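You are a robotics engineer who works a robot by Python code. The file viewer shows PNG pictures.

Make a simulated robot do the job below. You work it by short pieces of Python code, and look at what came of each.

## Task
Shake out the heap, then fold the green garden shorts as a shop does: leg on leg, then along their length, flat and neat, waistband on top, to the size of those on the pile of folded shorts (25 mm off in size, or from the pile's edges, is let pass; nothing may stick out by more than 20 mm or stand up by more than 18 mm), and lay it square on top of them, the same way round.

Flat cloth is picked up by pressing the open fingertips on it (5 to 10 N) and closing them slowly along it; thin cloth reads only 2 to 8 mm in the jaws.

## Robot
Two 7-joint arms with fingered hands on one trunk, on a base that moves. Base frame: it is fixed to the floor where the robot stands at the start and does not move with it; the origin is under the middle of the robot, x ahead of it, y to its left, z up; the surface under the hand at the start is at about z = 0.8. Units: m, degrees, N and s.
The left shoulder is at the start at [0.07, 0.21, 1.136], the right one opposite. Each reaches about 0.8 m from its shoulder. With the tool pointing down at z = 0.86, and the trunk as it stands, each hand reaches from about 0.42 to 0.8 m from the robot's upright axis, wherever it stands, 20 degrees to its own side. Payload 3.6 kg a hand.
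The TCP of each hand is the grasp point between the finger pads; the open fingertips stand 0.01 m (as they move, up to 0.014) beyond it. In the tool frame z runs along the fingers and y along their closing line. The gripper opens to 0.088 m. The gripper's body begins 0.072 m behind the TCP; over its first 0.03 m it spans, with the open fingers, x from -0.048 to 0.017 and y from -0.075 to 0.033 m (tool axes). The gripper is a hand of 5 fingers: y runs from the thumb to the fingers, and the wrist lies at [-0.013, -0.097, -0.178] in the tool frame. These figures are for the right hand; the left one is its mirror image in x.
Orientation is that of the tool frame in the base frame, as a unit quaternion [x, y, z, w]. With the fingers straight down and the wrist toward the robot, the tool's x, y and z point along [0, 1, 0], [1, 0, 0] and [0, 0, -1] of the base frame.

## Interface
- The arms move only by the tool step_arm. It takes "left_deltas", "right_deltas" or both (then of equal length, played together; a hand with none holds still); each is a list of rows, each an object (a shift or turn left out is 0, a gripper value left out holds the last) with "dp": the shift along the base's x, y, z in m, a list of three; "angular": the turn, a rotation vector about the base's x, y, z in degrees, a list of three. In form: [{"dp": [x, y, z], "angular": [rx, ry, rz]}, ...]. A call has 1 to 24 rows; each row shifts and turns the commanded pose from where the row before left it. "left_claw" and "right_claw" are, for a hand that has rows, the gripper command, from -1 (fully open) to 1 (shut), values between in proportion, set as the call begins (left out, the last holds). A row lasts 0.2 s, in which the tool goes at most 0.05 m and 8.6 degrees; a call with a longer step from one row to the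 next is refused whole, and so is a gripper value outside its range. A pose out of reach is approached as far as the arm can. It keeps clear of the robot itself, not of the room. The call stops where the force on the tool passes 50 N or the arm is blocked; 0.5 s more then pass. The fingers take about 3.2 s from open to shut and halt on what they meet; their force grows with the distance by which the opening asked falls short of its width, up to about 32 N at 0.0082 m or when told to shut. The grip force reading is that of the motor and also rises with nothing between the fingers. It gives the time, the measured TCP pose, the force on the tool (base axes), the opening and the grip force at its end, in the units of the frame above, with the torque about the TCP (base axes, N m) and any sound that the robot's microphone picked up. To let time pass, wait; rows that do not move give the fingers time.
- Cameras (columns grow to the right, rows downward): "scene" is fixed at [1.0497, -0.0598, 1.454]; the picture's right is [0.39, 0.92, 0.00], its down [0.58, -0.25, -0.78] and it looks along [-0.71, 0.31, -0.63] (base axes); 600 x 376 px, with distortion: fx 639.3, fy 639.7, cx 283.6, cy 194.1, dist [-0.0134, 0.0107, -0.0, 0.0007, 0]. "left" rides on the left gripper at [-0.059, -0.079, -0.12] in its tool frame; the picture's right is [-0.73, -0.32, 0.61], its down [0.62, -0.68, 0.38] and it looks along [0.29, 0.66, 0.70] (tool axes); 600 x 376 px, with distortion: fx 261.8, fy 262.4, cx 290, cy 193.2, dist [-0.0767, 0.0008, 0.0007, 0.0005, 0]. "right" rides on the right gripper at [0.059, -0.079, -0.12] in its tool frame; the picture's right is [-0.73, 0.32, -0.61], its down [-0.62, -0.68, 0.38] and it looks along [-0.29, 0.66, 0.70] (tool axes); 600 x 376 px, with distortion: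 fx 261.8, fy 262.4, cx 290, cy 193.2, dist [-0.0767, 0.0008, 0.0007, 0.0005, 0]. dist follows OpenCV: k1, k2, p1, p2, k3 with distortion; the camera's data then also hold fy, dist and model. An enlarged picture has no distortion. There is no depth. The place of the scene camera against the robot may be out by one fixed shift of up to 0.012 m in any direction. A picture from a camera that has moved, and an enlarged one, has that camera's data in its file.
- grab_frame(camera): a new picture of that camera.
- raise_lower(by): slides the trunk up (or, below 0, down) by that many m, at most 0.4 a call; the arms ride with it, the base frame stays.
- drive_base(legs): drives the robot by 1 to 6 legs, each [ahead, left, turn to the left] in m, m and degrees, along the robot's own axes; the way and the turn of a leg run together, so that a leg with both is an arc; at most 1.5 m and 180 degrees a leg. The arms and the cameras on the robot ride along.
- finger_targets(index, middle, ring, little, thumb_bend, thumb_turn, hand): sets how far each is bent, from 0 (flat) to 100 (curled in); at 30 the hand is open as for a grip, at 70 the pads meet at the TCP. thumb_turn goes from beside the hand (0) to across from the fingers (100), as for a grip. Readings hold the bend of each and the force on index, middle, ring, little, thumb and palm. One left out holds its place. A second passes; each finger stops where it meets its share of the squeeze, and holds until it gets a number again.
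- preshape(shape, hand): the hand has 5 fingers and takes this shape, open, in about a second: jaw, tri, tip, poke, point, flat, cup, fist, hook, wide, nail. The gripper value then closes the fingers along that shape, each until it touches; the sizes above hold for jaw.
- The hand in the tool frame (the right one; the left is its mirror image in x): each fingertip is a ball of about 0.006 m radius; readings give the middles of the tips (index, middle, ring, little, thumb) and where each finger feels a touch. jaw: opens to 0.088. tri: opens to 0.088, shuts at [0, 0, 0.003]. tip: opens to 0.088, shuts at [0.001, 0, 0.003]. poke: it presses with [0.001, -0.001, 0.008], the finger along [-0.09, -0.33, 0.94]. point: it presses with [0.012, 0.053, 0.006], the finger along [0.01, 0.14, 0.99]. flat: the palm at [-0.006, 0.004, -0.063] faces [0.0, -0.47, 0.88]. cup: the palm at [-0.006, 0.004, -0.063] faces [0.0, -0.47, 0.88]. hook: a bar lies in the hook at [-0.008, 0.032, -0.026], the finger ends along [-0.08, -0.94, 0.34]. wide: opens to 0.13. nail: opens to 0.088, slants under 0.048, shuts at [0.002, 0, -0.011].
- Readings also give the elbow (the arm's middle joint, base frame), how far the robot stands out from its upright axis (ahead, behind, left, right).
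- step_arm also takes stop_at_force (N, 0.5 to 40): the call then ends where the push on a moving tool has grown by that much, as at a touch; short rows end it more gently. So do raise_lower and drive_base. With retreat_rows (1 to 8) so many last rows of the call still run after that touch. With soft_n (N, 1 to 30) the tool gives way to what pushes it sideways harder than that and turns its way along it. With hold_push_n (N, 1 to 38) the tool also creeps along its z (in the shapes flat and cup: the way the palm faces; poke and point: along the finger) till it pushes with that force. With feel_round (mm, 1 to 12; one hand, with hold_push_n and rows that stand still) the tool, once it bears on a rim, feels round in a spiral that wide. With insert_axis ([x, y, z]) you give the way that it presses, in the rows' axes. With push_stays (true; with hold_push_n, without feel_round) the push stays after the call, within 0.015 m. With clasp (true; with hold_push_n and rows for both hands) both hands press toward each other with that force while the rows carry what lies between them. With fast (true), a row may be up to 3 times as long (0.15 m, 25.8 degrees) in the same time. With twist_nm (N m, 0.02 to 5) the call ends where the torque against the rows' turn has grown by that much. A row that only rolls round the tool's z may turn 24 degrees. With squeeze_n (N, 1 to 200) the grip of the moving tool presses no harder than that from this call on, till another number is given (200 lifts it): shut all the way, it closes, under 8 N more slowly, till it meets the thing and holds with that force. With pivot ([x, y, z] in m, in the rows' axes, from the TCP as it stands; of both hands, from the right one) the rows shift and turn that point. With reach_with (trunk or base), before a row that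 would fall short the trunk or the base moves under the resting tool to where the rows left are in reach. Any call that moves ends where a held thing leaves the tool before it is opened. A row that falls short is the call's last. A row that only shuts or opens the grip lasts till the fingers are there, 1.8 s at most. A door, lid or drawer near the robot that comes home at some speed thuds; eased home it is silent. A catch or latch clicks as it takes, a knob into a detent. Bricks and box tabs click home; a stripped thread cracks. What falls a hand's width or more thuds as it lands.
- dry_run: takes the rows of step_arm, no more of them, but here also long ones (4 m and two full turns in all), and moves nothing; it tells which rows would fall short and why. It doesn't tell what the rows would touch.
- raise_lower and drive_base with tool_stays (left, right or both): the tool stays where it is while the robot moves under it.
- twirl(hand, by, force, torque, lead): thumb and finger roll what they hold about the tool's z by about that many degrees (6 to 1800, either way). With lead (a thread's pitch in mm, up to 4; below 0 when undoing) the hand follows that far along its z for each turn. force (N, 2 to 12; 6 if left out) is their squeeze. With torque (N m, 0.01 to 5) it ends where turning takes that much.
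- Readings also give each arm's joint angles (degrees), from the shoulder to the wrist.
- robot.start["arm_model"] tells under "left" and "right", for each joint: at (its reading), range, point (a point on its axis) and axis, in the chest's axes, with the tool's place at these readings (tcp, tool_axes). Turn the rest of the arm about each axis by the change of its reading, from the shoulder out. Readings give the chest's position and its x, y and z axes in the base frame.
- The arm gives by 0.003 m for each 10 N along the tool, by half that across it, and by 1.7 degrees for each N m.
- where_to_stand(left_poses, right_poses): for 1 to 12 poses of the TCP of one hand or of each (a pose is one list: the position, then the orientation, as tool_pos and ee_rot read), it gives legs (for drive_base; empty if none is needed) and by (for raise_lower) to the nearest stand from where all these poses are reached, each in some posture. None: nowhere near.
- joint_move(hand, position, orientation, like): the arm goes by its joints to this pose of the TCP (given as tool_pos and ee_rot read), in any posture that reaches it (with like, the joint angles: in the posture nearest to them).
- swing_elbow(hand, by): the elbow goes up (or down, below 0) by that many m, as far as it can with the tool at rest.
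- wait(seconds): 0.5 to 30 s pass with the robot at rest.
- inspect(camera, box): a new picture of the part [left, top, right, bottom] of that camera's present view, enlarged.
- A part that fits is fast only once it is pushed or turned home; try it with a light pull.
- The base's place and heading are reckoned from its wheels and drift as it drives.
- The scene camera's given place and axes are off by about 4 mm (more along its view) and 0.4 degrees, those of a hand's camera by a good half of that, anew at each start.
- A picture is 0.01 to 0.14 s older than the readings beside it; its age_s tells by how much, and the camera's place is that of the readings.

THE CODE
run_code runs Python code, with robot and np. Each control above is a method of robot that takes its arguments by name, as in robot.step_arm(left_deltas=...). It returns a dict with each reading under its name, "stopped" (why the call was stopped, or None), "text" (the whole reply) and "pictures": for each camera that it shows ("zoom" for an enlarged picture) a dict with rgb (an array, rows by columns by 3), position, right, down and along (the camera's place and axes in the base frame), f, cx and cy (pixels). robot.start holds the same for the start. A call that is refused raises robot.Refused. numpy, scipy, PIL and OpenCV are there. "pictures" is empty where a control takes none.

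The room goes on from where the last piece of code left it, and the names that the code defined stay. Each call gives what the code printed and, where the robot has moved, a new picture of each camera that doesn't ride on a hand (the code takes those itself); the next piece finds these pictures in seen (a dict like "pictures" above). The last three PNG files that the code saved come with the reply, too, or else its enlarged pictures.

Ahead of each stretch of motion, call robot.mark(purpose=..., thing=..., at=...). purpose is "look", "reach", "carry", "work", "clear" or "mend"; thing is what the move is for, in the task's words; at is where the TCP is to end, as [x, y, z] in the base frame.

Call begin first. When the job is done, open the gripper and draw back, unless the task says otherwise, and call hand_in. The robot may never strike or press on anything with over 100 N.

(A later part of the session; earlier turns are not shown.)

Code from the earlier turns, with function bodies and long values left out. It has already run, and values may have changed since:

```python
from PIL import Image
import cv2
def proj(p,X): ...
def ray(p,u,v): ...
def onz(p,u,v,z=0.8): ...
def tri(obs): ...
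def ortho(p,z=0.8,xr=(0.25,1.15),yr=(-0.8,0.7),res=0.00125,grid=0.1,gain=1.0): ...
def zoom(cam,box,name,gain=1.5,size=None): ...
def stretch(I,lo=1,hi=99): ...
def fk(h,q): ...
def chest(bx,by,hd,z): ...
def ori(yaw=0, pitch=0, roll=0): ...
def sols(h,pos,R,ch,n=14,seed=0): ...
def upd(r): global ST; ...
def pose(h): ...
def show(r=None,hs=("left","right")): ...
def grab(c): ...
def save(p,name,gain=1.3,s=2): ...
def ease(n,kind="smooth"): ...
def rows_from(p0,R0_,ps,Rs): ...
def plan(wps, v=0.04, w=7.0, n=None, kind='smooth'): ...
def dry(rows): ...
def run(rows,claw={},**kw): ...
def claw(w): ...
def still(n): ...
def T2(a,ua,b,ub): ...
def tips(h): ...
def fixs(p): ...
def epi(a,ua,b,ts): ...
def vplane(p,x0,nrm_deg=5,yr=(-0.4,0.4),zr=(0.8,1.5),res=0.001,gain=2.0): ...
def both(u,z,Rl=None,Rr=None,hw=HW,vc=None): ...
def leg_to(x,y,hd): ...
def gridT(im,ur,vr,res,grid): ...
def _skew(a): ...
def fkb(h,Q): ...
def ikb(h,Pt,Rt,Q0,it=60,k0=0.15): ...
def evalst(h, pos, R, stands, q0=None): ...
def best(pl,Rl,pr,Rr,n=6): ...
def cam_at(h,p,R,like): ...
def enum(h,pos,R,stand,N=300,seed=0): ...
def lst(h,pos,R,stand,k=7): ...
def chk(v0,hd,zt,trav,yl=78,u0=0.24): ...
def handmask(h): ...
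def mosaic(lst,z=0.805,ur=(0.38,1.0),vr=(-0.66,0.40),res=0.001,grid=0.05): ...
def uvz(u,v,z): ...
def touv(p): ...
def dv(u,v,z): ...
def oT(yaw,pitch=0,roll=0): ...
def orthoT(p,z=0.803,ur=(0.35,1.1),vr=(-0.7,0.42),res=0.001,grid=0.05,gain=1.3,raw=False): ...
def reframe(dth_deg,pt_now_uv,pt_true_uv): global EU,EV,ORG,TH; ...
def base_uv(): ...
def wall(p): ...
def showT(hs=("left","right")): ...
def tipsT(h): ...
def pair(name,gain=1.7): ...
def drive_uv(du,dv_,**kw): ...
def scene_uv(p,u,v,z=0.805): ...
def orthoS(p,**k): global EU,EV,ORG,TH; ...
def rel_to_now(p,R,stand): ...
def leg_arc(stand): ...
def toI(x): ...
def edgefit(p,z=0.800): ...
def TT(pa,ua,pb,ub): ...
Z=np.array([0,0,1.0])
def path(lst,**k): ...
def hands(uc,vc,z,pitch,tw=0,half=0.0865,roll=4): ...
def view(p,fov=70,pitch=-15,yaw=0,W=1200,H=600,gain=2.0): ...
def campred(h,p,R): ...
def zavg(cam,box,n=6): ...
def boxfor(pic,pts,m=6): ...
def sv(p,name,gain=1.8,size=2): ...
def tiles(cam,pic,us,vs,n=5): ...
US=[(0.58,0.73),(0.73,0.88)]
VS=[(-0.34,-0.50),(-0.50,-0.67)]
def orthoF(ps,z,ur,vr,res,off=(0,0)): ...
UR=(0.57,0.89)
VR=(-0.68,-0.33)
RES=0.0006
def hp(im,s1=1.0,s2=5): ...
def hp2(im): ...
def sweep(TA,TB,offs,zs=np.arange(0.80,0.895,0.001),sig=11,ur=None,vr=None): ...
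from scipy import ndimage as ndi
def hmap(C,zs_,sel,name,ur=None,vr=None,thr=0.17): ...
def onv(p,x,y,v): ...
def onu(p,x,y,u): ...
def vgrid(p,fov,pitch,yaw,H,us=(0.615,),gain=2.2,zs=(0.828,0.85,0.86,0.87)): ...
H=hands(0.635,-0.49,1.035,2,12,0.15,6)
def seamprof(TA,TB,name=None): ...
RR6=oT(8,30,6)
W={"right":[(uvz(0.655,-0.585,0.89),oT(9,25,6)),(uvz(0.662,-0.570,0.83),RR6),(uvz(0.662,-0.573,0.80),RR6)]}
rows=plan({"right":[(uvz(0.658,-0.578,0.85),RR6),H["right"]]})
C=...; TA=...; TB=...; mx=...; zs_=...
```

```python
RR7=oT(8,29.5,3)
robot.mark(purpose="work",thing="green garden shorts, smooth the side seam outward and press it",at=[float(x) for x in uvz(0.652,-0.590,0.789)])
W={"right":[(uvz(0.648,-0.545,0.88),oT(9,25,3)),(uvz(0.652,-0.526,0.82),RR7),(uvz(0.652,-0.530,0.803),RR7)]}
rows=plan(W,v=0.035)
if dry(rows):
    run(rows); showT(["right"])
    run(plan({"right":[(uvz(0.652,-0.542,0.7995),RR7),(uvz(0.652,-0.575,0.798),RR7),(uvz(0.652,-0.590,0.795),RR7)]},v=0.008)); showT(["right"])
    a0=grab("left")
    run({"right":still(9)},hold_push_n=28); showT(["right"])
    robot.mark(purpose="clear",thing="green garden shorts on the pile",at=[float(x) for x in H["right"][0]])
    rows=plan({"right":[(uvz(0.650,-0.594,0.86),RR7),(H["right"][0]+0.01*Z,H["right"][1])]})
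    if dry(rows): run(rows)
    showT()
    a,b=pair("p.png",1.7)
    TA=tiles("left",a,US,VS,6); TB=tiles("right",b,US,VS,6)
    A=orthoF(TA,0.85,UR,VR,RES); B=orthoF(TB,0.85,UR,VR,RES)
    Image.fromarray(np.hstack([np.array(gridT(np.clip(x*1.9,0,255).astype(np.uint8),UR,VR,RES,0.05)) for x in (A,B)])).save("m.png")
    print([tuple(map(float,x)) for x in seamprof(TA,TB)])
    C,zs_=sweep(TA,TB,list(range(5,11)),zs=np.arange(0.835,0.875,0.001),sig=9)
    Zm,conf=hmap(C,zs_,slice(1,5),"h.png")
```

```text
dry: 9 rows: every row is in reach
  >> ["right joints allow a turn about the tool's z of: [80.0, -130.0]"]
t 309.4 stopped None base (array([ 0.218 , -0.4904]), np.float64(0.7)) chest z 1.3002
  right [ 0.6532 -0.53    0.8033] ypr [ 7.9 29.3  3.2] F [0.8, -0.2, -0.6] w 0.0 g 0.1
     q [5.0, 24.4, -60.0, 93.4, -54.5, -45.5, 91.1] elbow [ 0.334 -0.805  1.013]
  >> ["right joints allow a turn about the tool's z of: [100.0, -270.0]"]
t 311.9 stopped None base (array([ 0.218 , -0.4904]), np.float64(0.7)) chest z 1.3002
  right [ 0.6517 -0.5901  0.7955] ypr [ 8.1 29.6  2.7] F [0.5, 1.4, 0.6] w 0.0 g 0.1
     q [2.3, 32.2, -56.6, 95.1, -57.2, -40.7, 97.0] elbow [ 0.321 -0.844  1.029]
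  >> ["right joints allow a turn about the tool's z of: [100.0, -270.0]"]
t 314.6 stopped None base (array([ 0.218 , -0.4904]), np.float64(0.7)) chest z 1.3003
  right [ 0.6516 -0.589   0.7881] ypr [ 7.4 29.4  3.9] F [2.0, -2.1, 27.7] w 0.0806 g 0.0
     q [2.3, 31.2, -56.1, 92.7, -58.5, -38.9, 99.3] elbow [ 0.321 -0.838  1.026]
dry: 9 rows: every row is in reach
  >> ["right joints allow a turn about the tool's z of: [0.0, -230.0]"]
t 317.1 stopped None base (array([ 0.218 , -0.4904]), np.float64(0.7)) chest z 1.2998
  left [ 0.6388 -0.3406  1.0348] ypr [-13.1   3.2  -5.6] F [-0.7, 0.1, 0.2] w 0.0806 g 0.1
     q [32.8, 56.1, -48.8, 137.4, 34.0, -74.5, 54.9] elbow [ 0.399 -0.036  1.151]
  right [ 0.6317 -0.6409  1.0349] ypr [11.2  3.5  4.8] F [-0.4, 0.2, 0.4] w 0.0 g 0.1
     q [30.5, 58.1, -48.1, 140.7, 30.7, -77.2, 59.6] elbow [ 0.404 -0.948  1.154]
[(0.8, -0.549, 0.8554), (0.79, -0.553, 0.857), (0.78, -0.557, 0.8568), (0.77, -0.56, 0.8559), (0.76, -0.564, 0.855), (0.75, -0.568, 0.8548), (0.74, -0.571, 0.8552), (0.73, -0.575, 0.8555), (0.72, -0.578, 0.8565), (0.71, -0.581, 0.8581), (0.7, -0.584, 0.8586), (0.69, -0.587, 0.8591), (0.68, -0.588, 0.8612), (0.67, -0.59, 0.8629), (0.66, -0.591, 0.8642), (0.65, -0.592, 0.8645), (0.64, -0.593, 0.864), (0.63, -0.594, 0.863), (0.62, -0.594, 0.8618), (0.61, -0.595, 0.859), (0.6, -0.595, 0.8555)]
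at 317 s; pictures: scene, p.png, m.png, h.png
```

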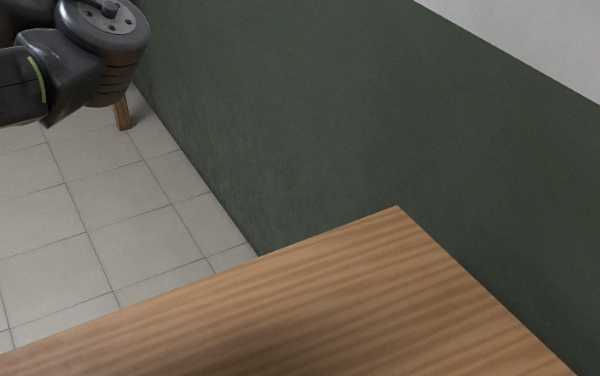

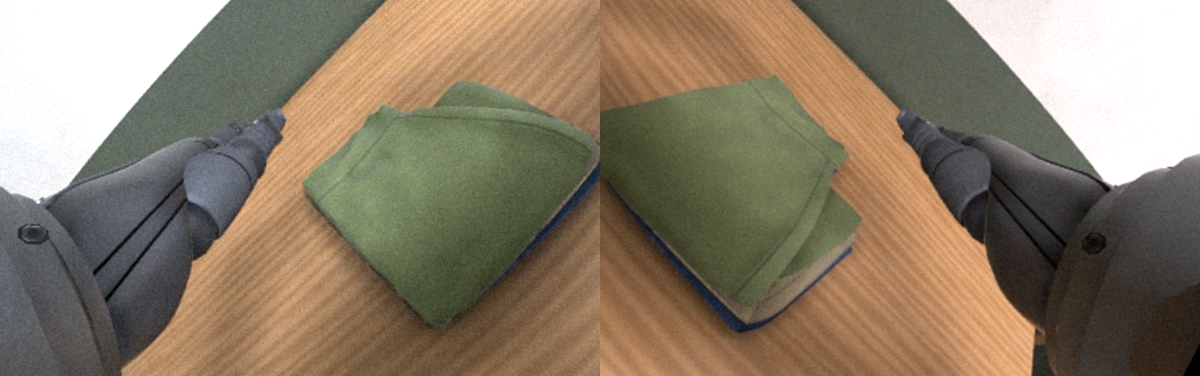

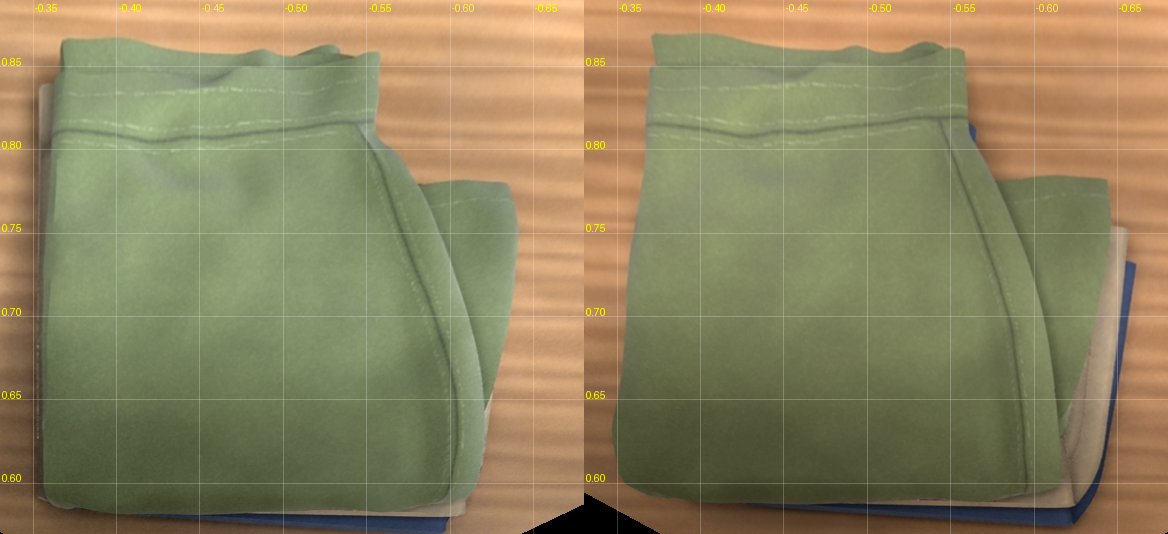

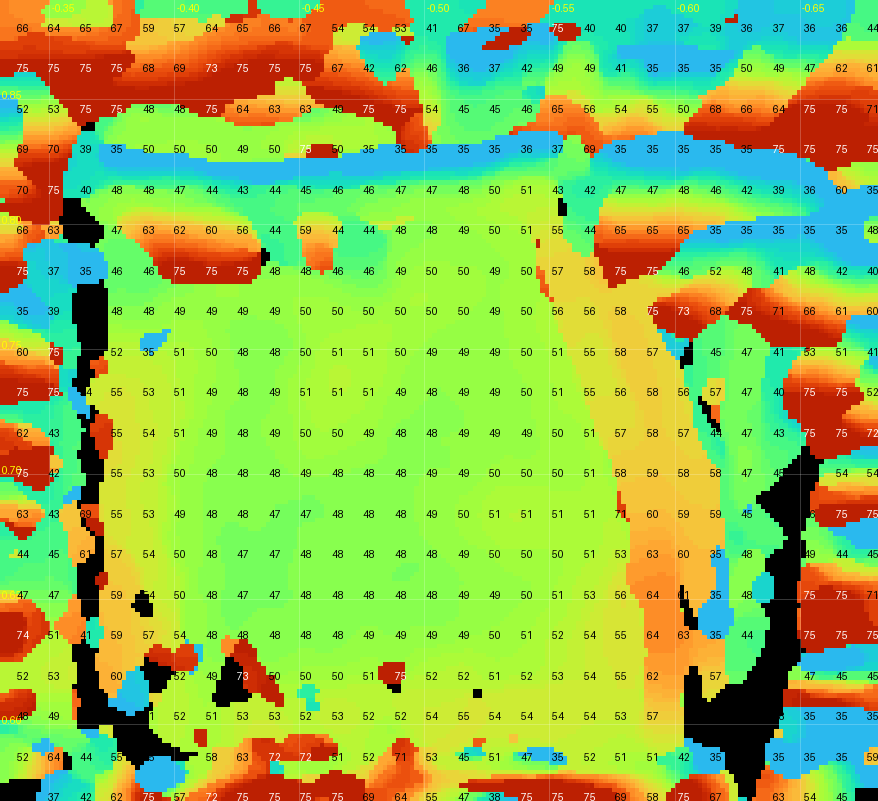

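```python
robot.mark(purpose="clear",thing="green garden shorts on the pile",at=[float(x) for x in pose("right")[0]+dv(-0.13,0,0)])
r=drive_uv(-0.13,0.0); print(r["stopped"]); showT()
a,b=pair("p.png",1.7)
PB=[(0.585,-0.345,0.82),(0.585,-0.665,0.81),(0.88,-0.345,0.86),(0.88,-0.665,0.83)]
zc=zavg("left",boxfor(a,PB),4); sv(zc,"zc.png",1.8); zd=zavg("right",boxfor(b,PB),4); sv(zd,"zd.png",1.8)
```

```text
None
t 319.1 stopped None base (array([ 0.088 , -0.4927]), np.float64(1.3)) chest z 1.2997
  left [ 0.51   -0.3402  1.0341] ypr [-13.    3.2  -5.7] F [-0.7, -0.2, 0.5] w 0.0806 g 0.1
     q [32.8, 56.0, -48.8, 137.2, 34.0, -74.5, 54.9] elbow [ 0.268 -0.037  1.151]
  right [ 0.5041 -0.6401  1.0344] ypr [11.5  3.2  4.9] F [-0.1, -0.2, 0.8] w 0.0 g 0.0
     q [30.5, 57.9, -48.1, 140.6, 30.6, -77.3, 59.6] elbow [ 0.277 -0.948  1.154]
at 319 s; pictures: scene, p.png, zc.png, zd.png
```

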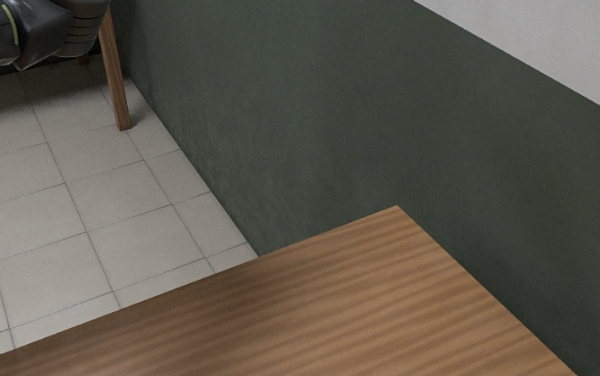

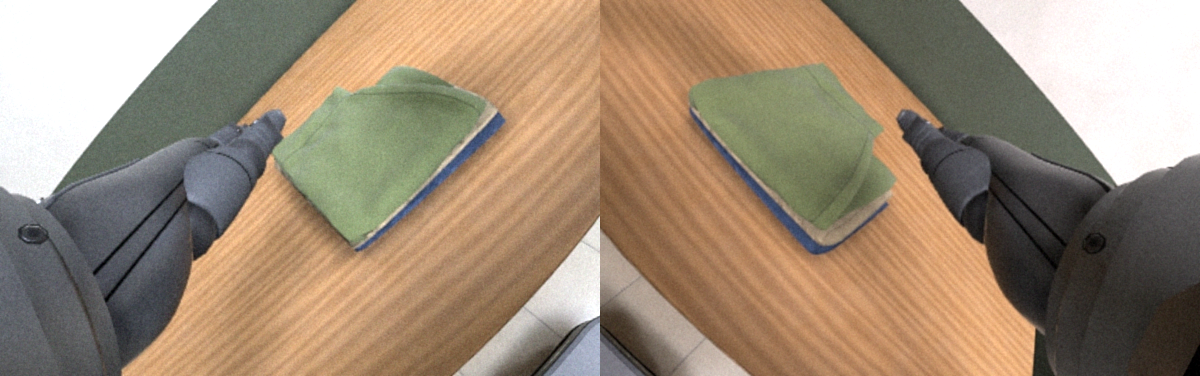

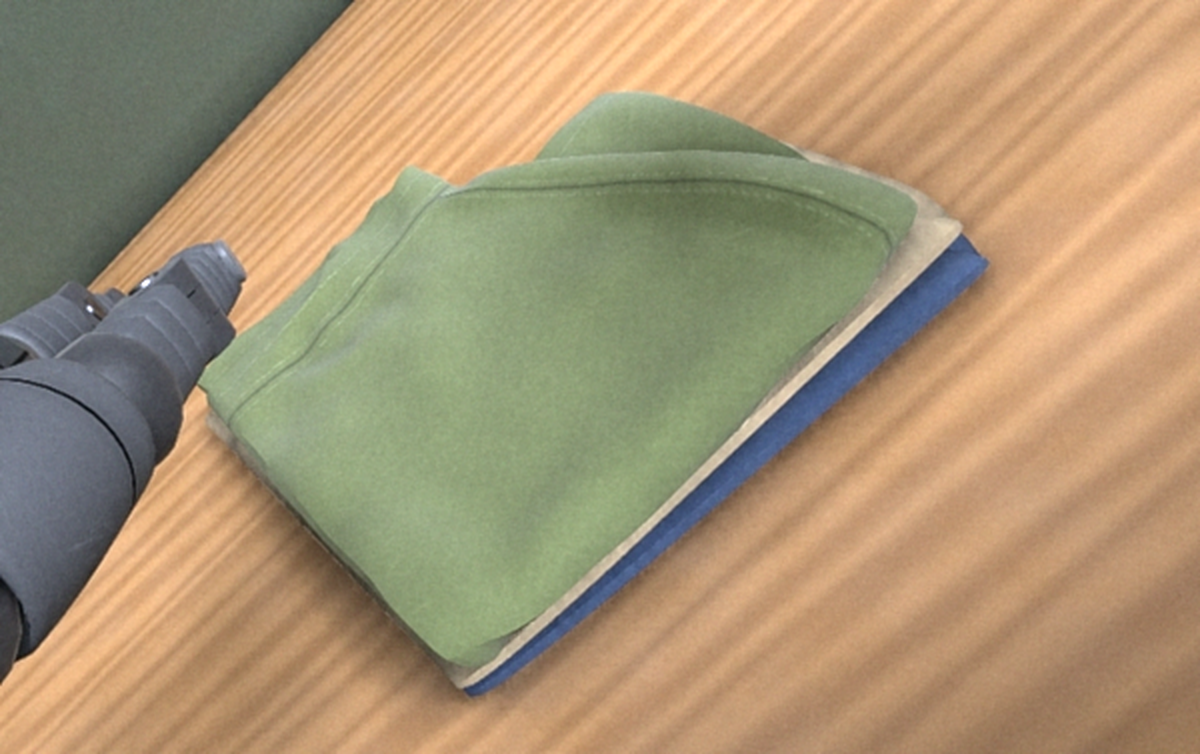

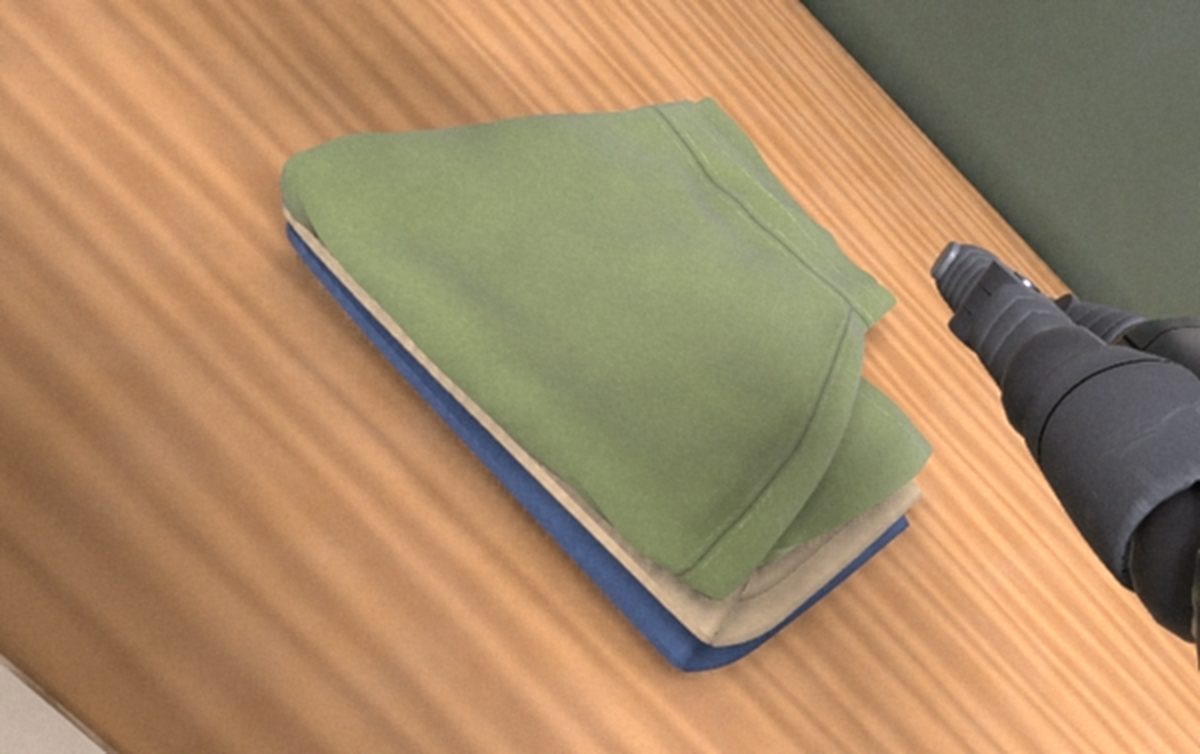

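Request:
hand_in()

```text
Handed in.
```

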